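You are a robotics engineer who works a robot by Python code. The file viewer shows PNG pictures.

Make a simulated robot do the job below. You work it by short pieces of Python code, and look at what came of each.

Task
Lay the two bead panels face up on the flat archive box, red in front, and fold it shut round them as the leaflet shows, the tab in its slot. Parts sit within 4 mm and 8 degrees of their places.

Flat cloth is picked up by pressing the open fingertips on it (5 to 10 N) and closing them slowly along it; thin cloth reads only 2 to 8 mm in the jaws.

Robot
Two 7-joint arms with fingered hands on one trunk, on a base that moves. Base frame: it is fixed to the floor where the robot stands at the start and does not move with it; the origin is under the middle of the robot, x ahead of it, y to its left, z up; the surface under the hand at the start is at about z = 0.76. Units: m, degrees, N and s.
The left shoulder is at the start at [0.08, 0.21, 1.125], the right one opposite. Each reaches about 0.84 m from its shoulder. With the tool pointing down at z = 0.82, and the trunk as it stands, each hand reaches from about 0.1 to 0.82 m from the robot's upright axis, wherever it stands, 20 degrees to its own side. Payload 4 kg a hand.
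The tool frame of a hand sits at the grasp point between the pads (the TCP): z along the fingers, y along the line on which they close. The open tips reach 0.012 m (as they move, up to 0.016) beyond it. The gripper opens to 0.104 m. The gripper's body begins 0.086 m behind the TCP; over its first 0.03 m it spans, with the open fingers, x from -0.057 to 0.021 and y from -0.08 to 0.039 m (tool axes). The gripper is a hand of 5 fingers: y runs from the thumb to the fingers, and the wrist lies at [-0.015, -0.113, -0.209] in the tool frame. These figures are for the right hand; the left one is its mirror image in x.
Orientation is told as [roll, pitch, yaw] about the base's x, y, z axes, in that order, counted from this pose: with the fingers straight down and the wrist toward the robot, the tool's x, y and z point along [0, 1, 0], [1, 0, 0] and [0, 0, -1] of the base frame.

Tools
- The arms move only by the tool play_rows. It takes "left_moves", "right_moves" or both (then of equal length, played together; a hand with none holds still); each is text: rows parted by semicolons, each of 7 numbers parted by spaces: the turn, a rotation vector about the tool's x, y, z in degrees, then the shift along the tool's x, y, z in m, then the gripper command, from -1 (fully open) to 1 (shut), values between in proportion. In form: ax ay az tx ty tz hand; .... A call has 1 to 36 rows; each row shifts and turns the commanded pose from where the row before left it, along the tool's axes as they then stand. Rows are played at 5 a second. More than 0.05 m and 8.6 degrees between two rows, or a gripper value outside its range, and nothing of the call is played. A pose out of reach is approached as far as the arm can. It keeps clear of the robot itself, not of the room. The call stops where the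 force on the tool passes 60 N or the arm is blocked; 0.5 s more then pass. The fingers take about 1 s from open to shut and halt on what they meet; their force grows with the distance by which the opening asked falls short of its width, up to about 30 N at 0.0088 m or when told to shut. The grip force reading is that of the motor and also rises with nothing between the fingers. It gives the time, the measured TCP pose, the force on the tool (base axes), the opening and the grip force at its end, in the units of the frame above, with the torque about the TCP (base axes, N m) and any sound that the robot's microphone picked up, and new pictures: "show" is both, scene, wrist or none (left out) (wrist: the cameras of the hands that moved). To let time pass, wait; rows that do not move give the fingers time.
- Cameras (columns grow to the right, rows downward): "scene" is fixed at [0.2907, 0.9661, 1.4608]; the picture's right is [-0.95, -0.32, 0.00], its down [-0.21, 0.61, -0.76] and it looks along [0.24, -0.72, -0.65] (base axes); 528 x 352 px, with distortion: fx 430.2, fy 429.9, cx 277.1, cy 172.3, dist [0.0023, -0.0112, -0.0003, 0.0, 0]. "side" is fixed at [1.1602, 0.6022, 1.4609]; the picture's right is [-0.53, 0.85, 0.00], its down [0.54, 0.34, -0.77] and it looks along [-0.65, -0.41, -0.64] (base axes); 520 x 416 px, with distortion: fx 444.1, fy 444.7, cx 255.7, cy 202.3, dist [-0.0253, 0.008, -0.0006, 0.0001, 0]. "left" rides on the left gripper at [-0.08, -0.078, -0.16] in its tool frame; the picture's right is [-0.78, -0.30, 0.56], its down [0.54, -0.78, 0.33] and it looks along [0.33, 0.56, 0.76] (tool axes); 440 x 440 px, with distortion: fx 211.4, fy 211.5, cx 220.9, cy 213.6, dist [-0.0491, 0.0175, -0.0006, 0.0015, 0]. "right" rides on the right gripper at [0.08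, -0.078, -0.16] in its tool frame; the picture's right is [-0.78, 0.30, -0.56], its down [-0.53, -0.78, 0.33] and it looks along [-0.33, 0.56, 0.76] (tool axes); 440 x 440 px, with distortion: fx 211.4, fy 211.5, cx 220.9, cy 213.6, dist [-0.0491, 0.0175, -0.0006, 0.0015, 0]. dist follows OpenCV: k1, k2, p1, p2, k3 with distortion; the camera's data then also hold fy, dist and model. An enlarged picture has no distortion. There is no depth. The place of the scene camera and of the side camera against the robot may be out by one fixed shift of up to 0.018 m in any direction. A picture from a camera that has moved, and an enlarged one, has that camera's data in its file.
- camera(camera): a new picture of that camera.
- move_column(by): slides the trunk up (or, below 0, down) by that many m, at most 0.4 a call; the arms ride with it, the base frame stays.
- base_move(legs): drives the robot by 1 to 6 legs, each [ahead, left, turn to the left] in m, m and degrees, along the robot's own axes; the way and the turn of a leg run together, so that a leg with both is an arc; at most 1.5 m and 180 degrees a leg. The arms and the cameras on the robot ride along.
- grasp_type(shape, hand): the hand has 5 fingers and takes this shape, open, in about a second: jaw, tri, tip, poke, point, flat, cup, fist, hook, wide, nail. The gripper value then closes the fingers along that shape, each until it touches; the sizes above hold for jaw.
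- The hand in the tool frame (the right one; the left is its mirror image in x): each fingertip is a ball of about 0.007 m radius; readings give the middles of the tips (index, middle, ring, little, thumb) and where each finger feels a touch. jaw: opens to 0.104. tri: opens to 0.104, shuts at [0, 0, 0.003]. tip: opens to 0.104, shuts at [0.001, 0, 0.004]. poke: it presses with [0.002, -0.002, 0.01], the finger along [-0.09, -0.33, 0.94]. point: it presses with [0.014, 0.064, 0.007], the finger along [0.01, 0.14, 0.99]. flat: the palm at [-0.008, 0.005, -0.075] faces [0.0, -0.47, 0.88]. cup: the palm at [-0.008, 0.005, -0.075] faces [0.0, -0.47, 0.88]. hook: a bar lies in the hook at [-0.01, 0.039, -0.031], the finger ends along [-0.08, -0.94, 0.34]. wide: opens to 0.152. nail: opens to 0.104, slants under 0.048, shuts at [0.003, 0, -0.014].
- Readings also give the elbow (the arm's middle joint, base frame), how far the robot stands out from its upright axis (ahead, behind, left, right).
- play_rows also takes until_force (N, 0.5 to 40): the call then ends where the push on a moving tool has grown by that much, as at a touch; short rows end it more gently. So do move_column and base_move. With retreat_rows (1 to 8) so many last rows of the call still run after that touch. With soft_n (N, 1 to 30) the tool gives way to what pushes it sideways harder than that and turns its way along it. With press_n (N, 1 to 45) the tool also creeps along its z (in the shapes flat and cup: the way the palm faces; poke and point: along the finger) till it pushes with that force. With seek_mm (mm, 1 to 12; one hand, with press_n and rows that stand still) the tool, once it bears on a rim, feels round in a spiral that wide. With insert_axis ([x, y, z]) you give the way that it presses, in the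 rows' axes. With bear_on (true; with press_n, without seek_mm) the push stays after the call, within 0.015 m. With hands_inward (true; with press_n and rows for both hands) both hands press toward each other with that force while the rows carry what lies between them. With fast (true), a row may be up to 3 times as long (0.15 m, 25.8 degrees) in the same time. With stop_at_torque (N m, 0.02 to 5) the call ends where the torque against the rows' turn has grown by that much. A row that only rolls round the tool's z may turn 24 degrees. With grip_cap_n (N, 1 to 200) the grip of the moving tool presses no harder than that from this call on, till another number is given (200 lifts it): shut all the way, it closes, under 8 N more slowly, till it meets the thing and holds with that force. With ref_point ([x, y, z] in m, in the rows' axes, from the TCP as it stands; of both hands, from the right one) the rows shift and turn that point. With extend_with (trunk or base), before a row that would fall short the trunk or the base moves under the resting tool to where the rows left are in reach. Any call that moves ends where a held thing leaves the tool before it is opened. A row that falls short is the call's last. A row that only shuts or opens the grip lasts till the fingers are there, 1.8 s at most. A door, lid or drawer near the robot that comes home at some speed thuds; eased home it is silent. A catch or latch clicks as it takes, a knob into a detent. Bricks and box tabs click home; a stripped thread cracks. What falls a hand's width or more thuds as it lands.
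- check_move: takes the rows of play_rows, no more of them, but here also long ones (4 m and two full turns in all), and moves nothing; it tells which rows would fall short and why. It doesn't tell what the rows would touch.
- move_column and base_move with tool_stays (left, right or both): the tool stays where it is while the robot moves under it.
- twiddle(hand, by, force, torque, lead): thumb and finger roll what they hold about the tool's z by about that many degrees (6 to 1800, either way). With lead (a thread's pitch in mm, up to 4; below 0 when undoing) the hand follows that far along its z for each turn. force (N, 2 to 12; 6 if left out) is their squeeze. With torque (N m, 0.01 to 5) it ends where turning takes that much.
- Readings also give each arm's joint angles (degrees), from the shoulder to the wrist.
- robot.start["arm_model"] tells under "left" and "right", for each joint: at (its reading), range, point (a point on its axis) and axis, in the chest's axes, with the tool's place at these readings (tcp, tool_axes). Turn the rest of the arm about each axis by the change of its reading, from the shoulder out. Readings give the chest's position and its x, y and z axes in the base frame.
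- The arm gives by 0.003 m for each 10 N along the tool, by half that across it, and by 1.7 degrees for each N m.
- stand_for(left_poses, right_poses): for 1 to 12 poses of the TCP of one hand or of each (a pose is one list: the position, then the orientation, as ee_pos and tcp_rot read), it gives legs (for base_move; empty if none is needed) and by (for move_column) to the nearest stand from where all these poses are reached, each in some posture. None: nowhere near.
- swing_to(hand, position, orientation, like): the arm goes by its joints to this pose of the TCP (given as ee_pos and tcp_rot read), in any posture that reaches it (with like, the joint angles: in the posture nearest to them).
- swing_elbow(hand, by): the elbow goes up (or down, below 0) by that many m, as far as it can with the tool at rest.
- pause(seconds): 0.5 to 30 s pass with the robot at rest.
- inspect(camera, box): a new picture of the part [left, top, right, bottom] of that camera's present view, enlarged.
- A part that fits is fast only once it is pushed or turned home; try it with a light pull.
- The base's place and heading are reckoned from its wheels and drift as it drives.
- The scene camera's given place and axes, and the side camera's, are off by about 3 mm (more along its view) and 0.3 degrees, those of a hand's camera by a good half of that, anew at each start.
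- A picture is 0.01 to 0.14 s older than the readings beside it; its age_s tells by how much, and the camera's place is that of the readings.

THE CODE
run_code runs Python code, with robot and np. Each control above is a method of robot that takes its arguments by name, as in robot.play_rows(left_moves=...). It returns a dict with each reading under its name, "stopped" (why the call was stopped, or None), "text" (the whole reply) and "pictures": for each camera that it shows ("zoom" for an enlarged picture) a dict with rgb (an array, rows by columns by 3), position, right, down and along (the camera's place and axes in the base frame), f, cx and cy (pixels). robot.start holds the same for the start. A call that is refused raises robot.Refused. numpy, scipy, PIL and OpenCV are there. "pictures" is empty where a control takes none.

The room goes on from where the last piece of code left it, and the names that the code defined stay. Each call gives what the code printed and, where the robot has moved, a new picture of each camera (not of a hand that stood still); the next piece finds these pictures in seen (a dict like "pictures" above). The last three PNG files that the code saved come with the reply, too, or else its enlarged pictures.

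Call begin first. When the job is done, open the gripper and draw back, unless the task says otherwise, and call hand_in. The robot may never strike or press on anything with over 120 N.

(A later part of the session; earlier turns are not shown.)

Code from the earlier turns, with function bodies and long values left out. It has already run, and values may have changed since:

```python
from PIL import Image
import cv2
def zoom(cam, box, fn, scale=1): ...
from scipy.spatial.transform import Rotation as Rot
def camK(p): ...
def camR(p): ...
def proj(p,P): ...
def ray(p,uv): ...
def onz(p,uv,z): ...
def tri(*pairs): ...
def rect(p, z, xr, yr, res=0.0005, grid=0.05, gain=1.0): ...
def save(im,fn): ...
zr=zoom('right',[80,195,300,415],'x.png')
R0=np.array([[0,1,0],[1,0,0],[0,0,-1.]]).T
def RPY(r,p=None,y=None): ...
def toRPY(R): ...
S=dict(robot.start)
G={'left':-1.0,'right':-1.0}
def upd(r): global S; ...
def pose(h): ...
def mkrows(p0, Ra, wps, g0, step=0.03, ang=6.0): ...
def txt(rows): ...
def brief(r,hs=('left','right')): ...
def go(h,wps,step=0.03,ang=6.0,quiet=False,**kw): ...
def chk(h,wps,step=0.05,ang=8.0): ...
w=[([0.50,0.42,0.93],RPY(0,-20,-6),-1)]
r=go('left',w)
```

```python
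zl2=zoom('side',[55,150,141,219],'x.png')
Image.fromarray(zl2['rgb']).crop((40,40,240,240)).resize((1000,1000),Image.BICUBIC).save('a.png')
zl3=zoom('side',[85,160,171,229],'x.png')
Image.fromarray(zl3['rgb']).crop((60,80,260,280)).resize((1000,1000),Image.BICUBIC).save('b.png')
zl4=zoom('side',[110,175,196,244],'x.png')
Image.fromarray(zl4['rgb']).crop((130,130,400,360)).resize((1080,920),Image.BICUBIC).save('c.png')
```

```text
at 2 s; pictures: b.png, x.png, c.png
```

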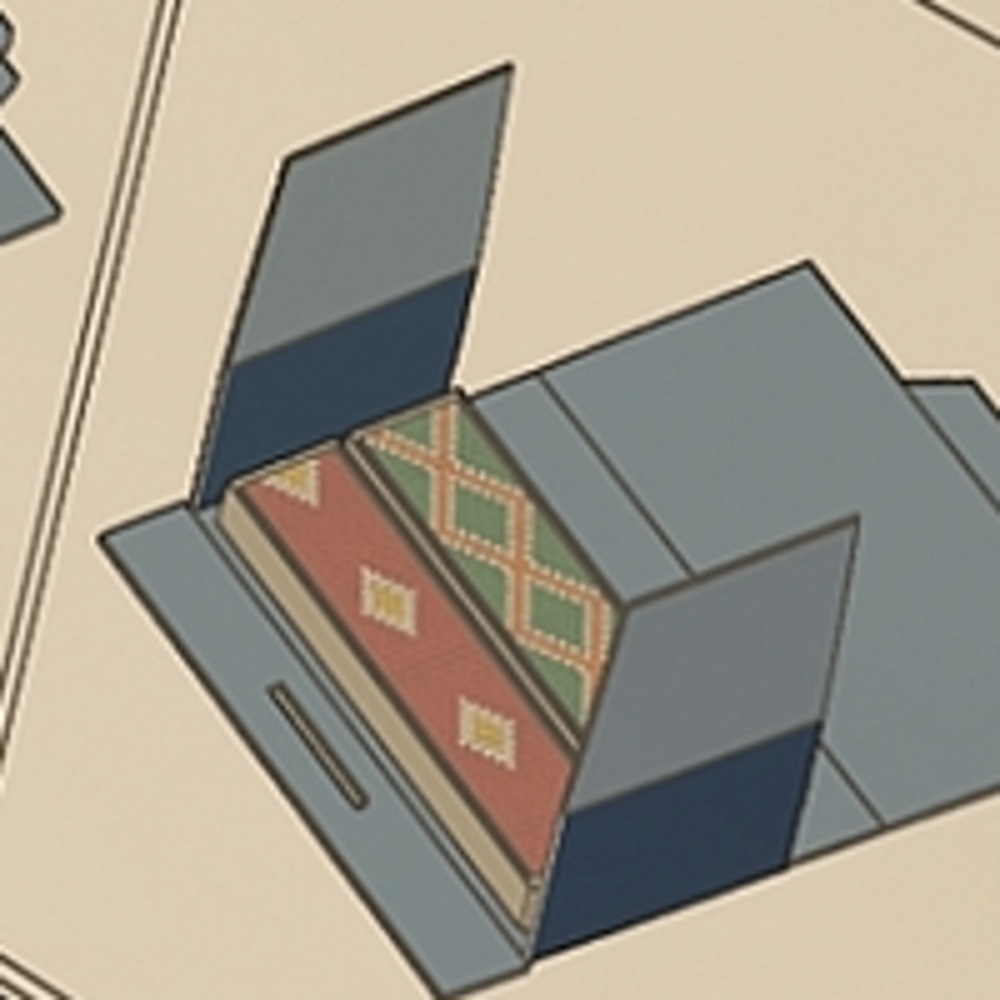

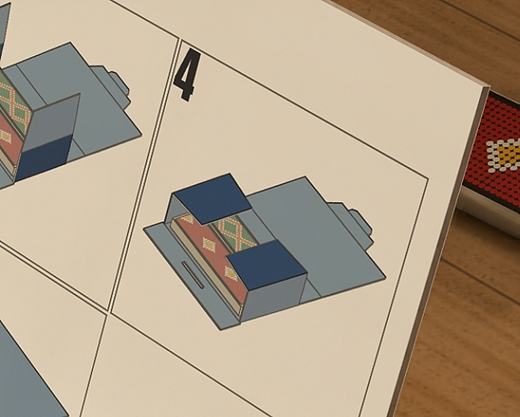

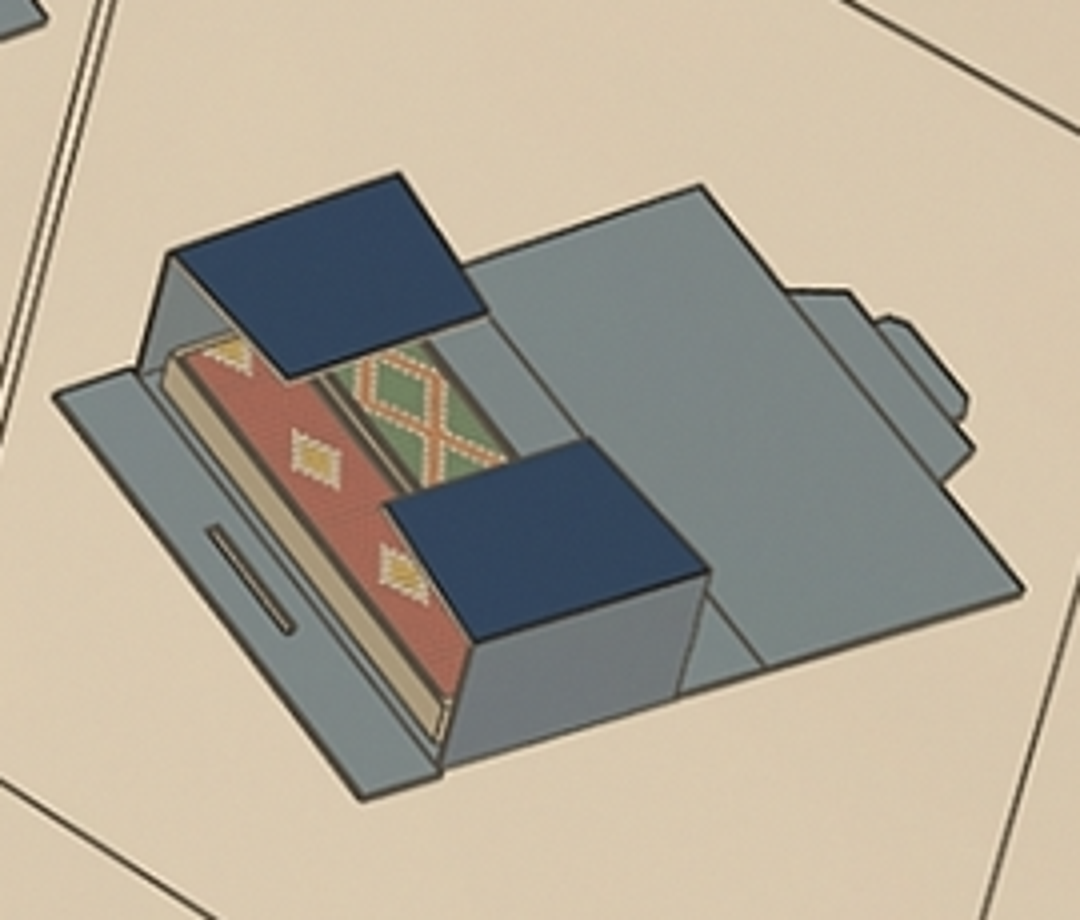

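```python
def gv(w): return float(np.clip(1-2*w/0.104,-1,1))
w=[([0.424,-0.30,0.93],RPY(0,0,-2),gv(0.08)),([0.424,-0.30,0.85],None,None)]
chk('right',w); go('right',w)
w=[([0.50,0.30,0.95],RPY(0,0,-3),gv(0.08)),([0.535,0.0,0.93],None,None),([0.535,0.0,0.86],None,None)]
chk('left',w)
print(S['right_fingertips'])
```

```text
every row is in reach
right fingertips at the last pose, as now bent (base frame): [[0.481, -0.295, 0.847], [0.481, -0.312, 0.846], [0.481, -0.329, 0.85], [0.478, -0.344, 0.869], [0.364, -0.297, 0.848]]
t=5.4 stop=None
 right p=[0.4203, -0.2985, 0.8522] rot=[0.2, 0.0, -1.8] F=[0.3, 0.0, -0.3] w=0.0808 g=0.0
  right joints allow a turn about the tool's z of: [230.0, -20.0]
every row is in reach
left fingertips at the last pose, as now bent (base frame): [[0.593, -0.007, 0.857], [0.595, 0.01, 0.856], [0.597, 0.027, 0.86], [0.595, 0.042, 0.879], [0.477, 0.005, 0.858]]
[[0.0064, 0.048, 0.0033], [-0.011, 0.0465, 0.0039], [-0.0272, 0.0461, -0.0004], [-0.0429, 0.0482, -0.0147], [-0.0006, -0.0485, 0.0026]]
at 5 s; pictures: scene, right, side
```

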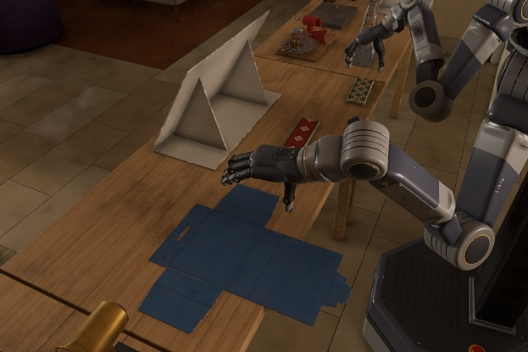

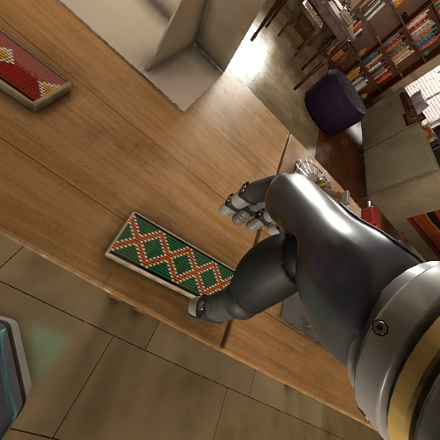

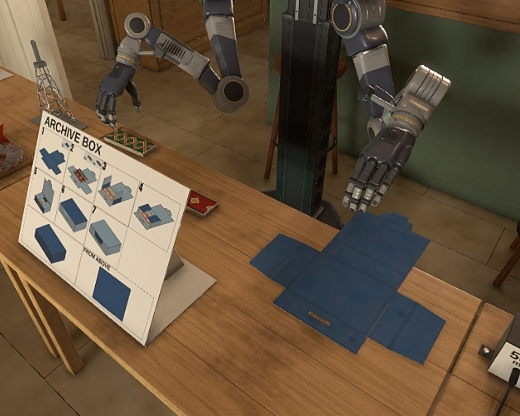

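```python
go('left',w)
pr=zoom('right',[90,180,270,360],'x.png'); pl=zoom('left',[170,170,350,350],'x.png')
save(rect(pr,0.772,(0.36,0.50),(-0.40,-0.19),res=0.0002,grid=0.02),'a.png')
save(rect(pl,0.772,(0.47,0.61),(-0.10,0.11),res=0.0002,grid=0.02),'b.png')
save(np.vstack([rect(zr,0.772,(0.36,0.50),(-0.40,-0.19),res=0.0002,grid=0.02),rect(zr,0.772,(0.47,0.61),(-0.10,0.11),res=0.0002,grid=0.02)[:,:1051]]) if False else rect(zr,0.772,(0.36,0.50),(-0.40,-0.19),res=0.0002,grid=0.02),'c.png')
print(pr['position'],zr['position'],pl['position'])
```

```text
t=10.0 stop=None
 left p=[0.5381, 0.0032, 0.8607] rot=[-0.2, -0.1, -3.2] F=[1.2, 0.0, 0.0] w=0.0799 g=0.1
  left joints allow a turn about the tool's z of: [150.0, -40.0]
[ 0.3472 -0.218   1.0122] [0.416  0.0632 1.1622] [ 0.4553 -0.0711  1.0211]
at 10 s; pictures: scene, left, side, a.png, b.png, c.png
```

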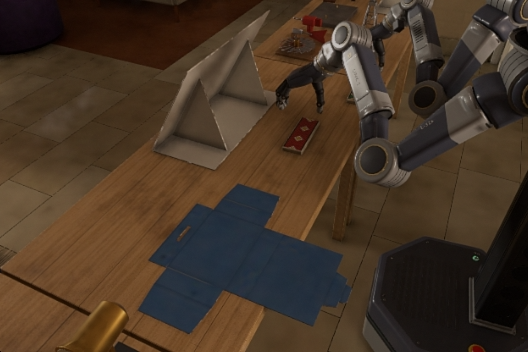

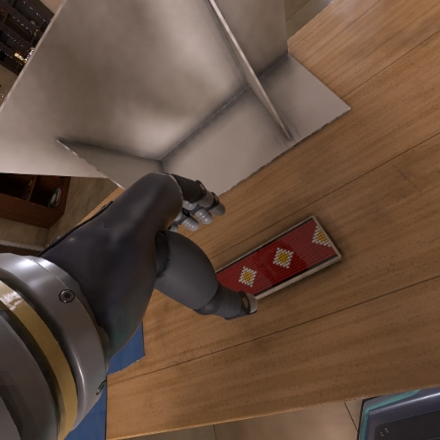

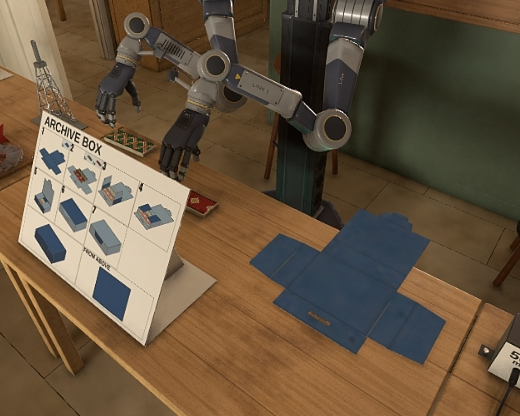

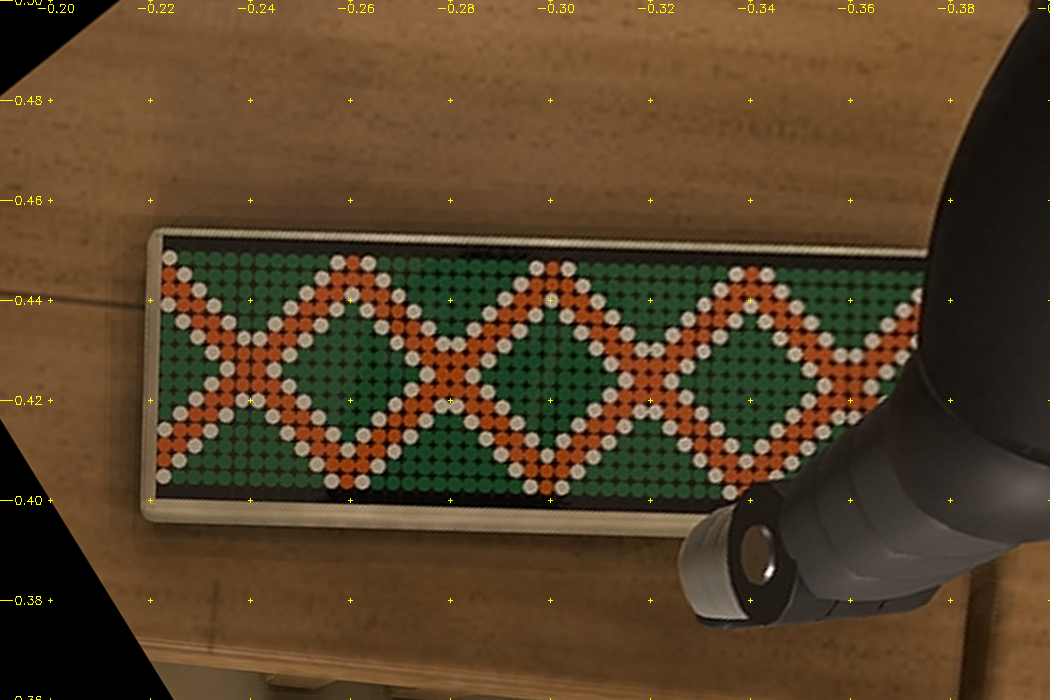

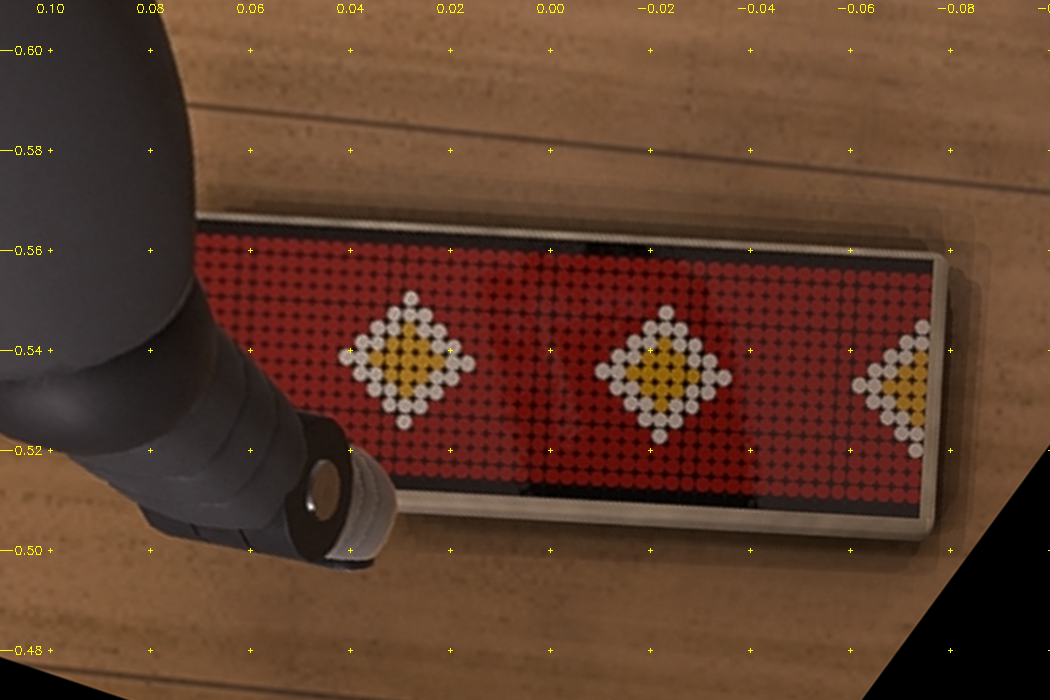

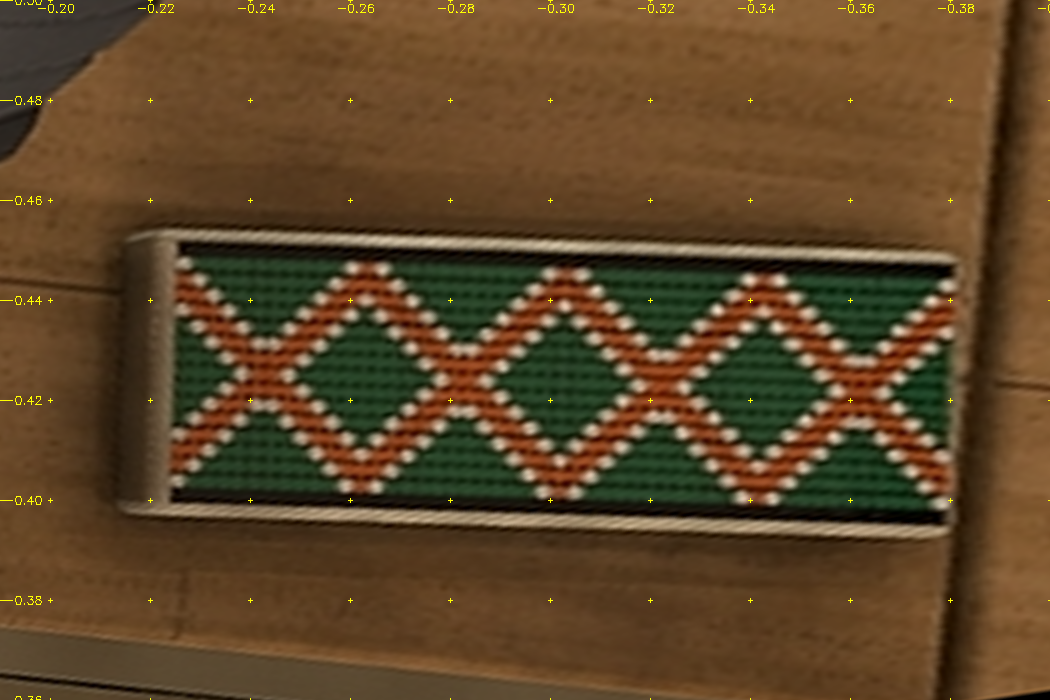

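```python
def goto(h,p,R=None,g=None,tol=0.0007,n=3,**kw):
    r=go(h,[(p,R,g)],quiet=True,**kw)
    for i in range(n):
        if r['stopped']: break
        e=np.linalg.norm(pose(h)[0]-np.array(p))
        if e<tol: break
        if e>0.02: print('far off',e); break
        r=go(h,[(p,R,g)],quiet=True,**kw)
    brief(r,(h,)); return r
goto('right',[0.4235,-0.295,0.80],RPY(0,0,-1.6),gv(0.08))
r=go('right',[([0.4235,-0.295,0.765],None,None)],step=0.003,until_force=2.5)
print(r['text'])
goto('left',[0.5355,-0.0015,0.80],RPY(0,0,-3.2),gv(0.08))
r=go('left',[([0.5355,-0.0015,0.765],None,None)],step=0.003,until_force=2.5)
```

```text
t=13.3 stop=None
 right p=[0.4236, -0.2947, 0.8008] rot=[-0.2, 0.0, -1.8] F=[0.7, -1.0, 0.1] w=0.0808 g=0.2
  right joints allow a turn about the tool's z of: [220.0, -40.0]
t=16.1 stop=stopped in row 12 (right hand): the force on the tool changed by as much as was asked; the commanded pose now lies on the row's line, as far along as the tool got
 right p=[0.4249, -0.2947, 0.7726] rot=[-0.2, 0.0, -1.8] F=[0.5, -0.9, 0.1] w=0.0806 g=0.1
  right joints allow a turn about the tool's z of: [220.0, -50.0]
  stopped in row 12 (right hand): the force on the tool changed by as much as was asked; the commanded pose now lies on the row's line, as far along as the tool got
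t: 16.1
left_ee_pos: [0.5381, 0.0032, 0.8605]
left_tcp_rot: [-0.2, -0.1, -3.2]
left_wrist_force: [-0.4, -0.3, 1.2]
left_moment: [0.0, -0.02, -0.01]
left_width: 0.0799
left_grasp_force: 0.0
left_shape: jaw
left_fingertips: [[-0.0058, 0.0475, 0.0041], [0.011, 0.0477, 0.0035], [0.0275, 0.0482, -0.0006], [0.0429, 0.0493, -0.0153], [-0.0002, -0.0482, 0.0028]]
left_joint angles: [6.7, 48.8, -52.9, 90.9, 13.3, -93.1, 46.3]
left_elbow: [0.2946, 0.2522, 0.9173]
right_ee_pos: [0.4249, -0.2947, 0.7726]
right_tcp_rot: [-0.2, 0.0, -1.8]
right_wrist_force: [0.5, -0.9, 0.1]
right_moment: [0.0, -0.01, 0.02]
right_width: 0.0806
right_grasp_force: 0.1
right_shape: jaw
right_fingertips: [[0.0064, 0.048, 0.0033], [-0.011, 0.0465, 0.0039], [-0.0272, 0.0461, -0.0004], [-0.0429, 0.0482, -0.0147], [-0.0006, -0.0485, 0.0026]]
right_joint angles: [-54.2, 29.4, 95.0, 115.5, -3.1, -84.9, -47.7]
right_elbow: [0.1499, -0.0812, 0.8655]
right joints allow a turn about the tool's z of: [220.0, -50.0]
trunk travel left (down, up): [-0.501, 0.339]
robot x, y, heading: [0.0024, 0.0016, 0.0]
stands out: [0.611, 0.27, 0.318, 0.358]
chest position: [0.0018, -0.0005, 1.1262]
chest axes: [[1.0, 0.0, -0.0024], [0.0, 1.0, 0.0001], [0.0024, -0.0001, 1.0]]
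stopped in row 12 (right hand): the force on the tool changed by as much as was asked; the commanded pose now lies on the row's line, as far along as the tool got
t=18.8 stop=None
 left p=[0.533, 0.0009, 0.7983] rot=[-0.3, -0.1, -3.2] F=[0.0, 0.6, 0.3] w=0.0799 g=0.0
  left joints allow a turn about the tool's z of: [150.0, -70.0]
t=21.8 stop=stopped in row 12 (left hand): the force on the tool changed by as much as was asked; the commanded pose now lies on the row's line, as far along as the tool got
 left p=[0.5344, -0.0039, 0.772] rot=[-0.3, -0.2, -3.3] F=[0.4, -0.7, 1.8] w=0.0807 g=0.0
  left_touch: [None, [0.01, 0.0476, 0.012], None, None, None]
  right_touch: [None, [-0.0071, 0.048, 0.0126], None, None, None]
  left joints allow a turn about the tool's z of: [140.0, -110.0]
  stopped in row 12 (left hand): the force on the tool changed by as much as was asked; the commanded pose now lies on the row's line, as far along as the tool got
at 22 s; pictures: scene, right, left, side
```

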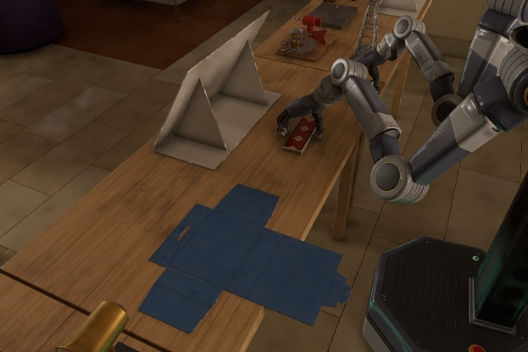

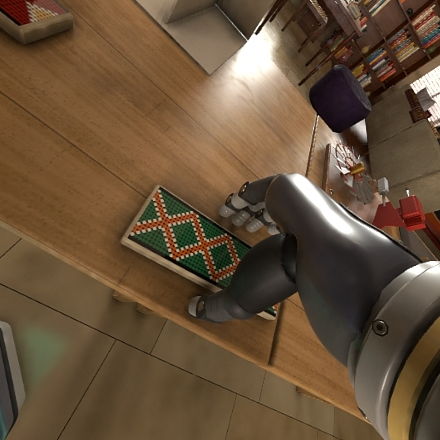

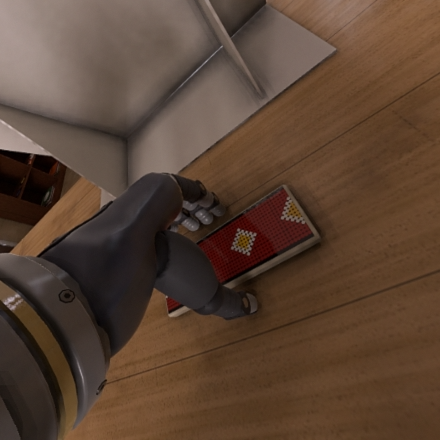

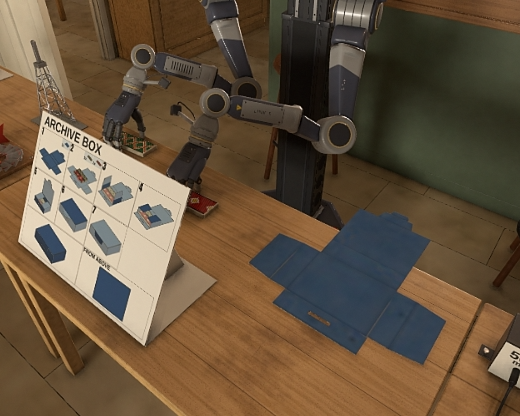

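```python
def rel(h,d,g=None,n=1,hold=0,quiet=False,**kw):
    p,R=pose(h); t=R.T@np.array(d,float)/n; g=G[h] if g is None else g
    rows=[[0,0,0,*t,g]]*n+[[0,0,0,0,0,0,g]]*hold
    r=upd(robot.play_rows(**{h+'_moves':txt(rows)},**kw)); G[h]=g
    if not quiet: brief(r,(h,))
    return r
rel('right',[-0.001,0,0.002],hold=3)
rel('left',[0.001,0.001,0.002],hold=3)
rel('right',[0,0,0],g=1,hold=3,grip_cap_n=10)
rel('left',[0,0,0],g=1,hold=3,grip_cap_n=10)
print(S['left_fingertips'],S['right_fingertips'])
```

```text
t=22.7 stop=None
 right p=[0.4235, -0.2948, 0.7733] rot=[-0.2, 0.0, -1.8] F=[0.1, 0.0, 0.5] w=0.0804 g=0.0
  left_mean force: [0.3, -0.23, 1.32]
  left_touch: [None, [0.009, 0.0479, 0.0128], None, None, None]
  right_mean force: [-0.01, -0.01, 0.31]
  right joints allow a turn about the tool's z of: [220.0, -50.0]
t=23.6 stop=None
 left p=[0.5355, -0.0009, 0.7746] rot=[-0.3, 0.0, -3.1] F=[0.3, -0.7, 0.6] w=0.0802 g=0.0
  left_mean force: [0.18, 0.07, 0.18]
  right_mean force: [-0.22, 0.16, 0.13]
  left joints allow a turn about the tool's z of: [140.0, -110.0]
t=25.7 stop=None
 right p=[0.4235, -0.2947, 0.7731] rot=[-0.2, 0.0, -1.8] F=[0.1, -0.3, 0.5] w=0.0511 g=9.6
  left_mean force: [0.18, 0.11, -0.14]
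  right_mean force: [0.0, 0.2, 0.23]
  right_touch: [[0.0061, 0.0279, 0.0044], [-0.0115, 0.0272, 0.0039], [-0.027, 0.0266, 0.0012], None, [0.0004, -0.0293, 0.0022]]
  right joints allow a turn about the tool's z of: [220.0, -50.0]
t=28.0 stop=None
 left p=[0.5345, -0.0017, 0.7742] rot=[-0.3, 0.0, -3.1] F=[0.2, -1.5, -1.0] w=0.0509 g=9.9
  left_mean force: [0.15, 0.02, -0.01]
  left_touch: [[-0.0062, 0.0265, 0.0047], [0.0102, 0.0265, 0.0033], [0.0273, 0.0257, 0.0003], None, [0.0002, -0.0303, 0.0023]]
  right_mean force: [0.01, 0.0, -0.15]
  right_touch: [[0.0061, 0.0268, 0.004], [-0.0115, 0.0263, 0.0038], [-0.0288, 0.0275, 0.0004], None, [-0.0005, -0.0299, 0.0031]]
  left joints allow a turn about the tool's z of: [140.0, -110.0]
[[-0.0059, 0.0316, 0.0047], [0.0109, 0.0317, 0.0033], [0.0279, 0.0305, 0.0001], [0.0428, 0.0265, -0.0115], [0.0003, -0.0364, 0.0033]] [[0.0057, 0.0315, 0.0036], [-0.0107, 0.0324, 0.0037], [-0.0283, 0.0325, -0.0006], [-0.0434, 0.0291, -0.0123], [0.0002, -0.035, 0.0022]]
at 28 s; pictures: scene, right, left, side
```

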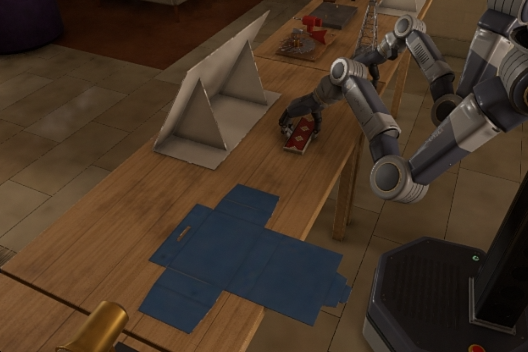

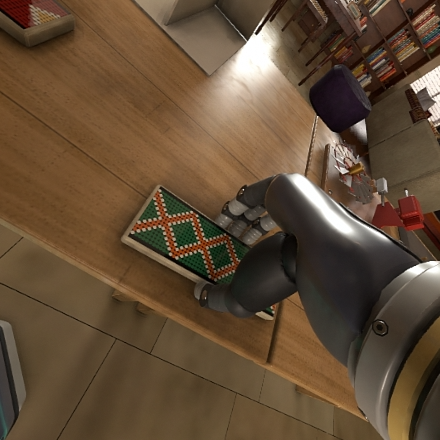

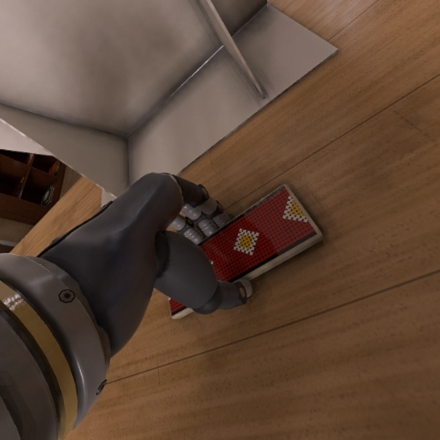

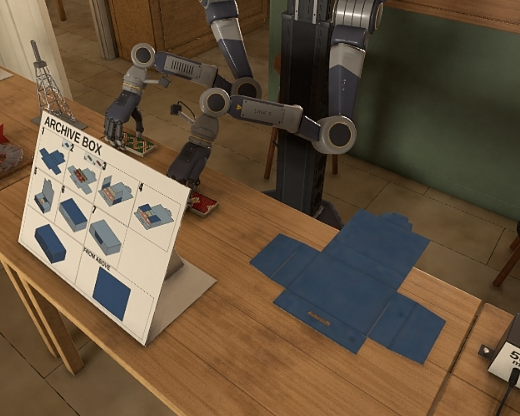

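```python
grabL=pose('left'); grabR=pose('right')
rel('right',[0,0,0.03],n=3,hold=4)
rel('left',[0,0,0.03],n=3,hold=4)
go('right',[([0.44,-0.25,0.88],RPY(0,0,-2),None)])
go('left',[([0.50,0.02,0.88],RPY(0,0,-3),None),([0.48,0.18,0.88],None,None)])
sc=robot.start['pictures']['scene']; sd=robot.start['pictures']['side']
print('leg foot',onz(sc,(338,238),0),onz(sc,(392,120),0))
print('base corners',[onz(sc,u,0.15).round(2) for u in[(366,318),(383,255),(425,240)]])
print('leaflet',tri((sc,(270,11)),(sd,(45,113))),tri((sc,(191,68)),(sd,(191,190))),tri((sc,(153,151)),(sd,(145,345))),tri((sc,(215,169)),(sd,(217,281))))
print('table gap',onz(sc,(2,268),.76),onz(sc,(140,333),.76),onz(sd,(480,300),.76),onz(sd,(435,410),.76))
zoom('side',[400,260,520,416],'a.png',1.5)
```

```text
t=29.5 stop=None
 right p=[0.4244, -0.2941, 0.8043] rot=[-0.2, 0.0, -1.8] F=[-0.1, 0.0, -0.7] w=0.0506 g=9.6
  left_mean force: [0.08, 0.19, 0.0]
  left_touch: [[-0.0058, 0.0269, 0.0043], [0.0114, 0.0252, 0.0024], [0.0274, 0.0257, -0.0006], None, [0.0004, -0.0294, 0.0033]]
  right_mean force: [0.0, 0.02, -0.83]
  right_touch: [[0.0059, 0.0266, 0.0044], [-0.0107, 0.0265, 0.0037], [-0.0283, 0.0267, 0.0017], None, [-0.0003, -0.0294, 0.0033]]
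  right joints allow a turn about the tool's z of: [220.0, -40.0]
t=31.0 stop=None
 left p=[0.5356, -0.0033, 0.8026] rot=[-0.3, 0.0, -3.1] F=[0.0, 0.4, -0.6] w=0.0510 g=9.9
  left_mean force: [-0.08, -0.03, -0.79]
  left_touch: [[-0.0057, 0.0273, 0.0039], [0.0107, 0.0259, 0.0032], [0.0267, 0.0265, 0.0009], None, [-0.0002, -0.0306, 0.0029]]
  right_mean force: [-0.14, -0.2, -0.87]
  right_touch: [[0.0043, 0.0265, 0.0037], [-0.0104, 0.0278, 0.0033], [-0.0282, 0.0276, 0.0012], None, [-0.0005, -0.0302, 0.0037]]
  left joints allow a turn about the tool's z of: [150.0, -70.0]
t=32.6 stop=None
 right p=[0.4388, -0.2522, 0.8804] rot=[-0.1, 0.1, -1.8] F=[0.3, 0.4, -0.9] w=0.0506 g=9.9
  left_touch: [[-0.006, 0.026, 0.0036], [0.0111, 0.0263, 0.0038], [0.0273, 0.0257, 0.0006], None, [0.0008, -0.0304, 0.0035]]
  right_touch: [[0.0041, 0.0269, 0.0039], [-0.0105, 0.026, 0.0039], [-0.0285, 0.0273, 0.0013], None, [-0.0001, -0.0303, 0.003]]
  right joints allow a turn about the tool's z of: [220.0, -120.0]
t=35.0 stop=None
 left p=[0.4797, 0.1803, 0.8798] rot=[0.0, 0.0, -3.2] F=[-0.8, -0.2, -1.4] w=0.0502 g=10.4
  left_touch: [[-0.0047, 0.0277, 0.0041], [0.0107, 0.026, 0.004], [0.0277, 0.0249, 0.0008], None, [-0.0001, -0.0301, 0.0029]]
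  right_touch: [[0.0052, 0.0266, 0.0038], [-0.0103, 0.0274, 0.0039], [-0.0279, 0.0268, 0.0013], None, [0.0004, -0.0298, 0.0025]]
  left joints allow a turn about the tool's z of: [210.0, -30.0]
leg foot [ 4.41655786e-01 -3.21594112e-01  2.22044605e-16] [ 0.33601855 -1.35623735  0.        ]
base corners [array([0.26, 0.13, 0.15]), array([ 0.24, -0.16,  0.15]), array([ 0.1 , -0.29,  0.15])]
leaflet (array([ 0.70279821, -0.18807315,  1.02190914]), [0.002094106995794174, 0.0020941069957940276]) (array([0.7428129 , 0.21890318, 1.02688553]), [0.0046000953728596835, 0.004600095372859558]) (array([0.89356131, 0.20851711, 0.76576903]), [0.004336506700744277, 0.004336506700744282]) (array([0.70570397, 0.2278288 , 0.76579685]), [0.0012308083416642632, 0.0012308083416642686])
table gap [0.98065919 0.64101654 0.76      ] [0.64308439 0.67303714 0.76      ] [0.46871336 0.68944576 0.76      ] [0.73360464 0.67189757 0.76      ]
at 35 s; pictures: scene, right, left, side, a.png
```

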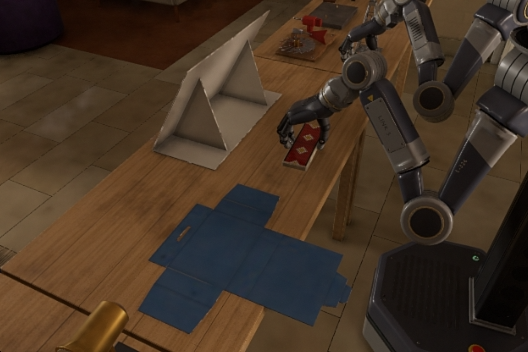

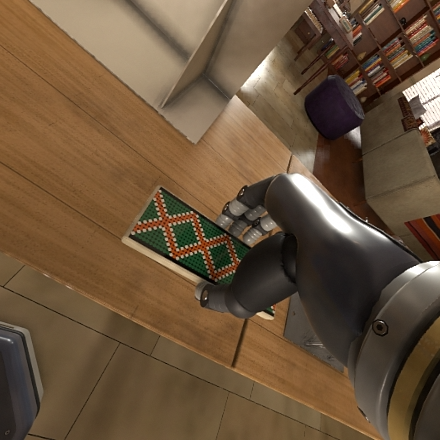

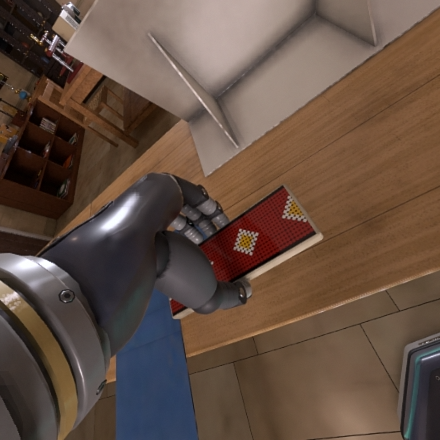

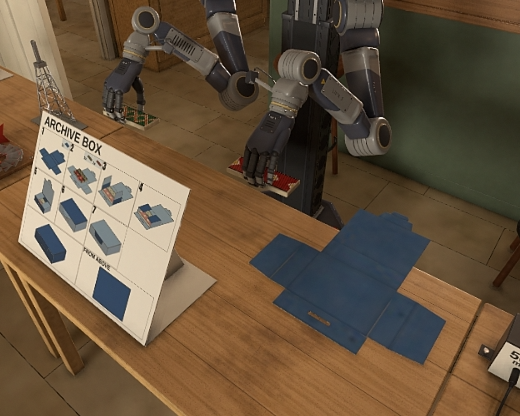

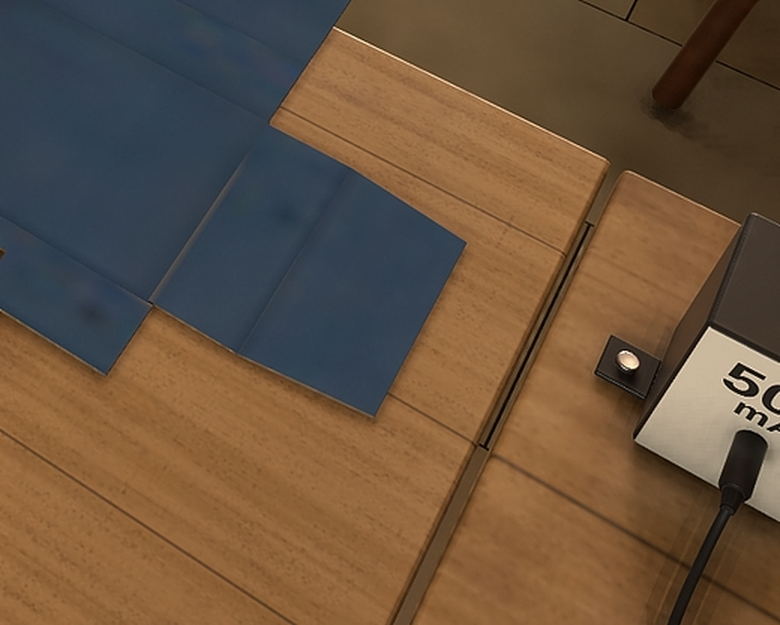

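```python
print('stool foot',onz(sd,(492,287),0), 'other stool',onz(sd,(266,179),0))
print('device corner',onz(sd,(487,372),.76),onz(sd,(485,351),.76))
for z in (0.8,0.85,0.9,1.0,1.1): print(z,onz(sc,(110,305),z).round(3),onz(sd,(510,343),z).round(3),onz(sc,(120,345),z).round(3))
p=robot.start['pictures']['left']
r=robot.camera(camera='left')
print(robot.stand_for(left_poses=[[0.60,0.66,0.775,0,0,-96],[0.62,0.44,0.78,0,0,-6],[0.70,0.44,0.78,0,0,-6]],right_poses=[[0.58,0.23,0.775,0,0,84],[0.56,0.44,0.78,0,0,-6],[0.70,0.44,0.78,0,0,-6]]))
```

```text
stool foot [-0.3787468   0.81385479  0.        ] other stool [-0.52343851 -0.38028192  0.        ]
device corner [0.6216861  0.73023021 0.76      ] [0.58136737 0.71952215 0.76      ]
0.8 [0.701 0.661 0.8  ] [0.576 0.746 0.8  ] [0.642 0.718 0.8  ]
0.85 [0.67  0.684 0.85 ] [0.62  0.735 0.85 ] [0.615 0.737 0.85 ]
0.9 [0.639 0.707 0.9  ] [0.665 0.725 0.9  ] [0.589 0.756 0.9  ]
1.0 [0.577 0.753 1.   ] [0.753 0.703 1.   ] [0.536 0.793 1.   ]
1.1 [0.515 0.8   1.1  ] [0.841 0.681 1.1  ] [0.483 0.831 1.1  ]
{'stopped': None, 'text': 'legs: [[0.225, 0.3, 0.0]]\nby: 0.0', 'legs': [[0.225, 0.3, 0.0]], 'by': 0.0, 'pictures': {}}
at 35 s; pictures: scene, side
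```

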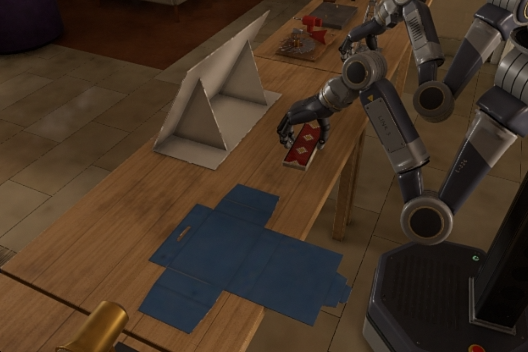

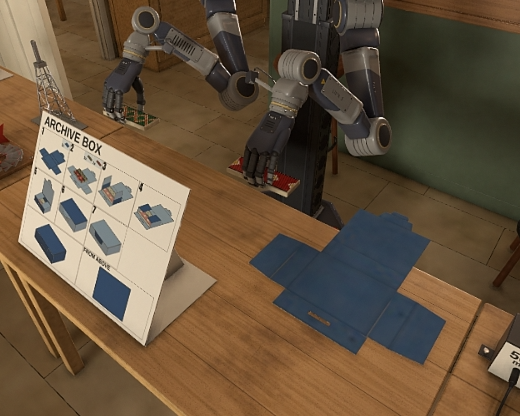

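```python
w=[([0.46,0.33,0.95],RPY(0,0,65),None)]
chk('left',w); go('left',w,quiet=True)
pa=robot.camera(camera='left')['pictures']['left']
save(cv2.resize(pa['rgb'],None,fx=2,fy=2,interpolation=cv2.INTER_CUBIC),'a.png')
```

```text
every row is in reach
left fingertips at the last pose, as now bent (base frame): [[0.476, 0.356, 0.947], [0.462, 0.363, 0.947], [0.447, 0.37, 0.951], [0.431, 0.373, 0.963], [0.444, 0.298, 0.948]]
at 39 s; pictures: scene, left, side, a.png
```

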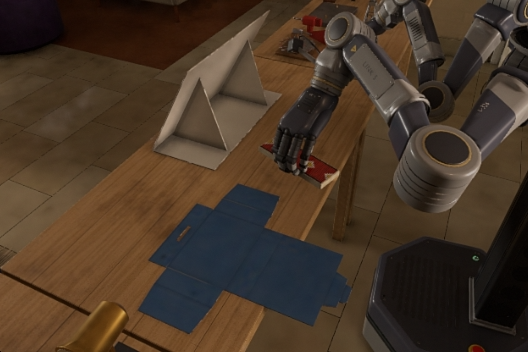

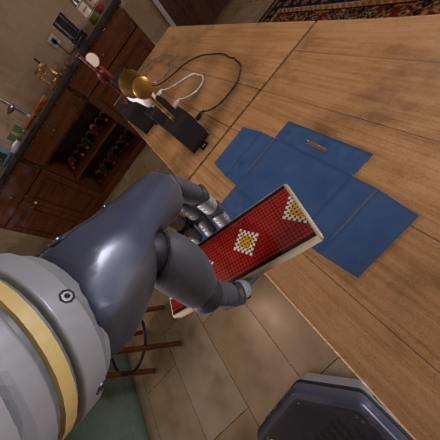

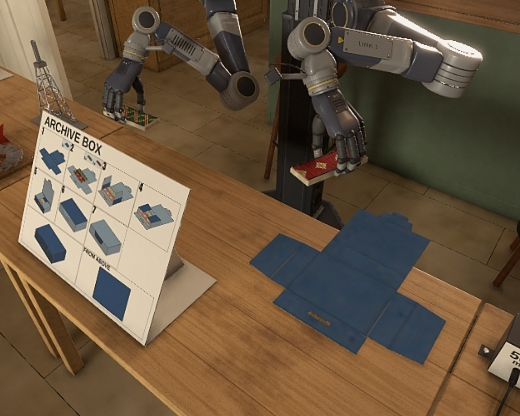

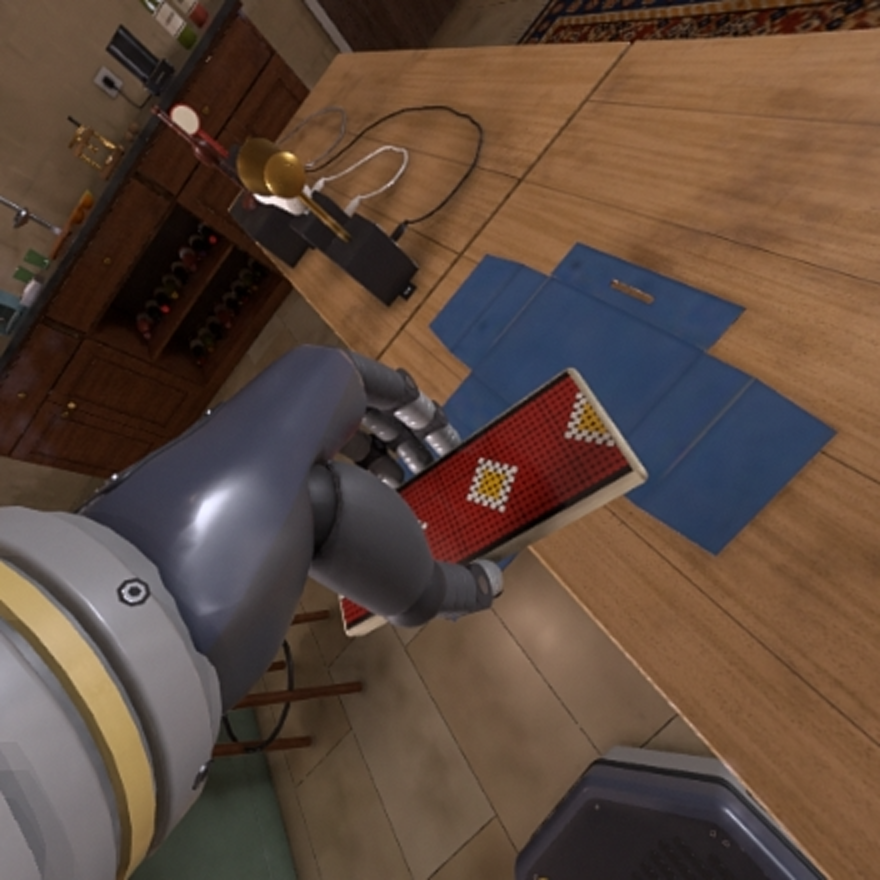

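```python
print('lamp head',tri((pa,(142,87)),(sc,(113,314))), tri((pa,(128,83)),(sc,(80,350))))
print('device',onz(pa,(195,152),.76),onz(pa,(205,146),.76))
print('stool feet',onz(pa,(180,344),0),onz(pa,(164,308),0),onz(pa,(155,371),0))
zoom('left',[100,50,230,180],'a.png',2)
w=[([0.46,0.16,0.90],RPY(0,0,0),None)]
go('left',w,quiet=True)
```

```text
lamp head (array([0.59074328, 0.74469219, 0.95949748]), [0.0002024473427631806, 0.00020244734276302786]) (array([0.58841648, 0.80390396, 0.9722363 ]), [0.0027000294519669145, 0.0027000294519669726])
device [0.55752925 0.7357254  0.76      ] [0.58521117 0.71333626 0.76      ]
stool feet [-0.39462403  0.82146843  0.        ] [-0.36835106  1.08966969  0.        ] [-0.66123884  0.84815563  0.        ]
at 41 s; pictures: scene, left, side, a.png
```

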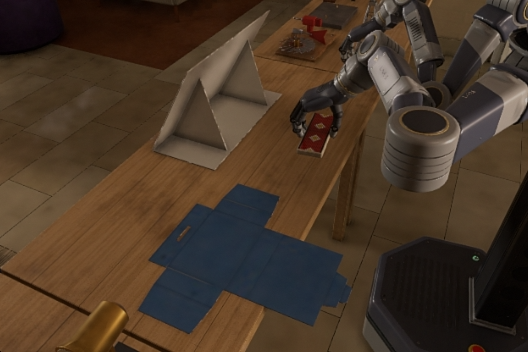

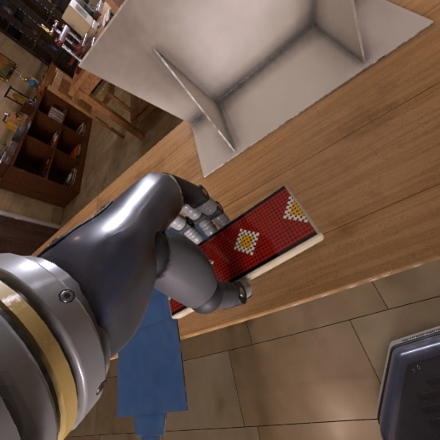

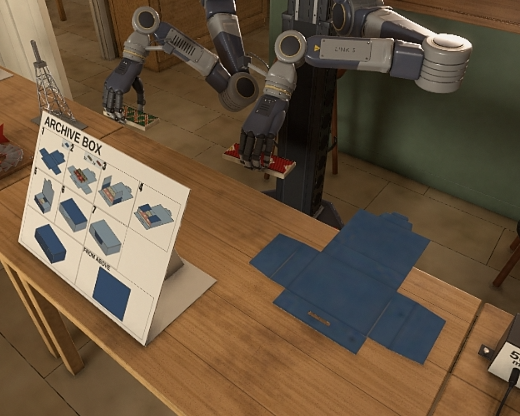

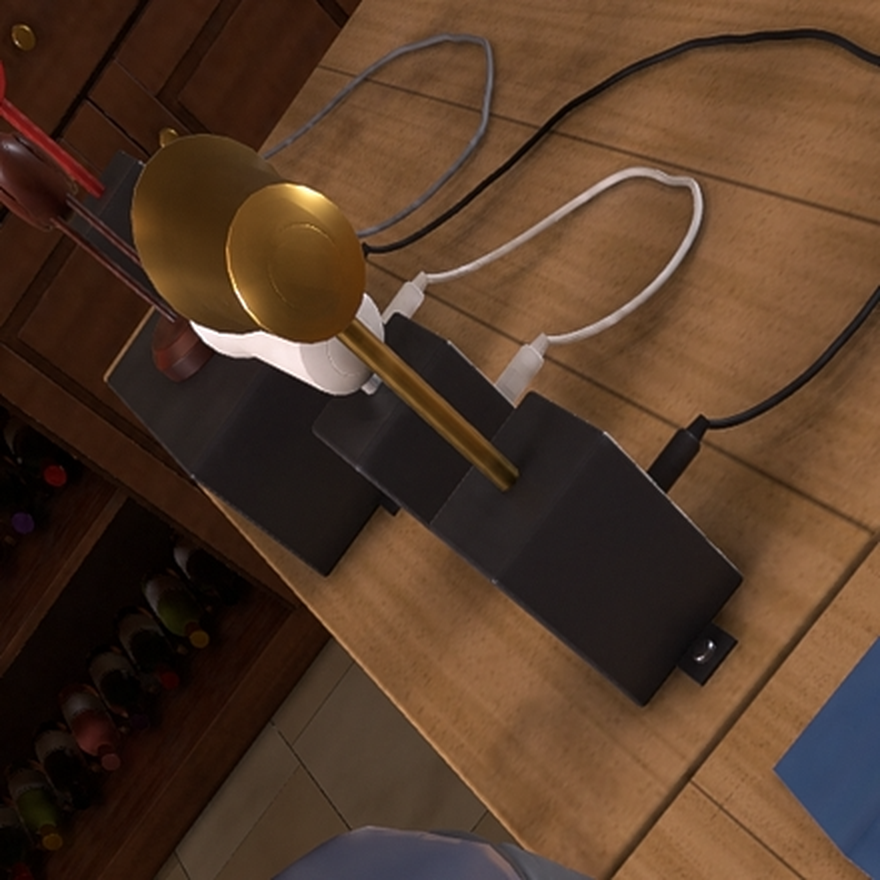

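```python
print(S['left_elbow'],S['left_joint angles'])
r=upd(robot.swing_elbow(hand='left',by=-0.12)); print(S['left_elbow'],S['left_joint angles'])
go('right',[([0.42,-0.16,0.90],RPY(0,0,0),None)],quiet=True)
r=upd(robot.base_move(legs=[[0.04,0.45,0],[0,0,-6]])); print(r['text'])
```

```text
[0.2524, 0.4551, 1.1149] [51.7, 88.3, -92.0, 120.1, 52.3, -76.6, 72.7]
[0.2383, 0.4339, 0.9985] [50.1, 65.6, -79.1, 120.0, 40.2, -92.4, 57.4]
t: 47.9
left_ee_pos: [0.5158, 0.5648, 0.9016]
left_tcp_rot: [0.0, 0.2, -6.7]
left_wrist_force: [0.0, -0.4, -0.3]
left_moment: [-0.02, 0.01, 0.02]
left_width: 0.0501
left_grasp_force: 9.7
left_shape: jaw
left_fingertips: [[-0.0053, 0.0308, 0.0031], [0.0118, 0.0309, 0.0036], [0.0272, 0.0312, 0.0004], [0.0428, 0.0265, -0.0115], [0.0002, -0.0362, 0.0029]]
left_touch: [[-0.0062, 0.0259, 0.0044], [0.0117, 0.0259, 0.0044], [0.0263, 0.0265, 0.0012], -, [0.0002, -0.0315, 0.0025]]
left_joint angles: [50.1, 65.7, -79.4, 120.0, 40.0, -92.3, 57.6]
left_elbow: [0.3309, 0.861, 0.9981]
right_ee_pos: [0.4426, 0.2544, 0.9026]
right_tcp_rot: [0.2, 0.0, -6.9]
right_wrist_force: [0.1, -0.3, -0.7]
right_moment: [-0.02, 0.0, -0.02]
right_width: 0.0502
right_grasp_force: 10.6
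right_shape: jaw
right_fingertips: [[0.0064, 0.0318, 0.0037], [-0.0107, 0.0324, 0.0037], [-0.027, 0.0323, -0.0001], [-0.0434, 0.0291, -0.0123], [0.0002, -0.035, 0.0022]]
right_touch: [[0.0059, 0.0268, 0.0038], [-0.0113, 0.0272, 0.0035], [-0.0266, 0.027, 0.0023], -, [0.0004, -0.029, 0.0035]]
right_joint angles: [-63.4, 42.4, 64.9, 127.7, -33.1, -101.6, -28.2]
right_elbow: [0.192, 0.4136, 0.9004]
trunk travel left (down, up): [-0.502, 0.338]
robot x, y, heading: [0.0452, 0.4586, -6.8]
stands out: [0.524, 0.27, 0.504, 0.299]
chest position: [0.0451, 0.4611, 1.1279]
chest axes: [[0.9931, -0.1168, -0.0021], [0.1168, 0.9932, -0.0013], [0.0022, 0.001, 1.0]]
at 48 s; pictures: scene, right, left, side
```

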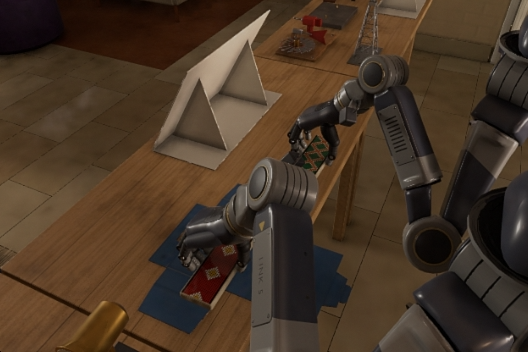

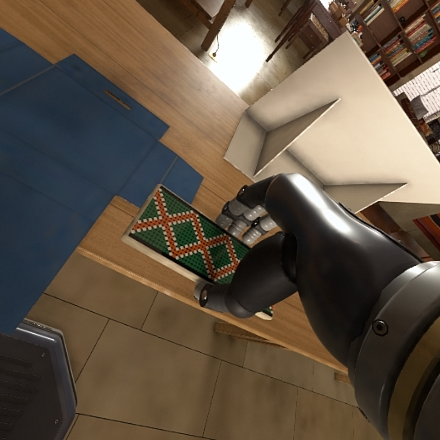

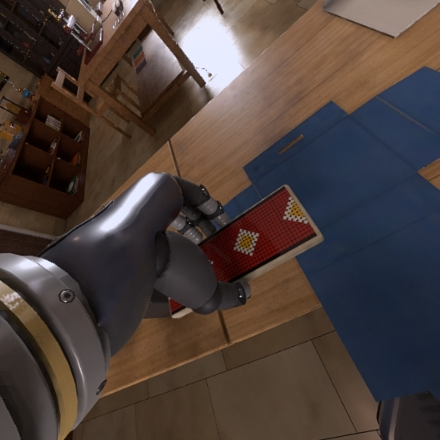

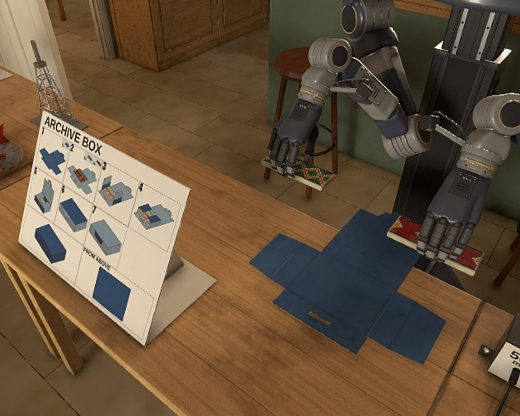

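```python
pl=zoom('left',[220,50,440,270],'x.png'); pr=zoom('right',[0,30,220,250],'x.png')
ZB=0.7615
save(rect(pl,ZB,(0.47,0.73),(0.23,0.60),res=0.00033,grid=0.02,gain=1.8),'a.png')
save(rect(pr,ZB,(0.47,0.73),(0.23,0.60),res=0.00033,grid=0.02,gain=2.2),'b.png')
ph=zoom('left',[160,170,340,350],'x.png')
pL,RL=pose('left')
save(rect(ph,pL[2]+0.002,(pL[0]-0.06,pL[0]+0.06),(pL[1]-0.1,pL[1]+0.1),res=0.0002,grid=0.02),'c.png')
print(pL)
```

```text
[0.5158 0.5648 0.9016]
at 48 s; pictures: b.png, x.png, c.png
```

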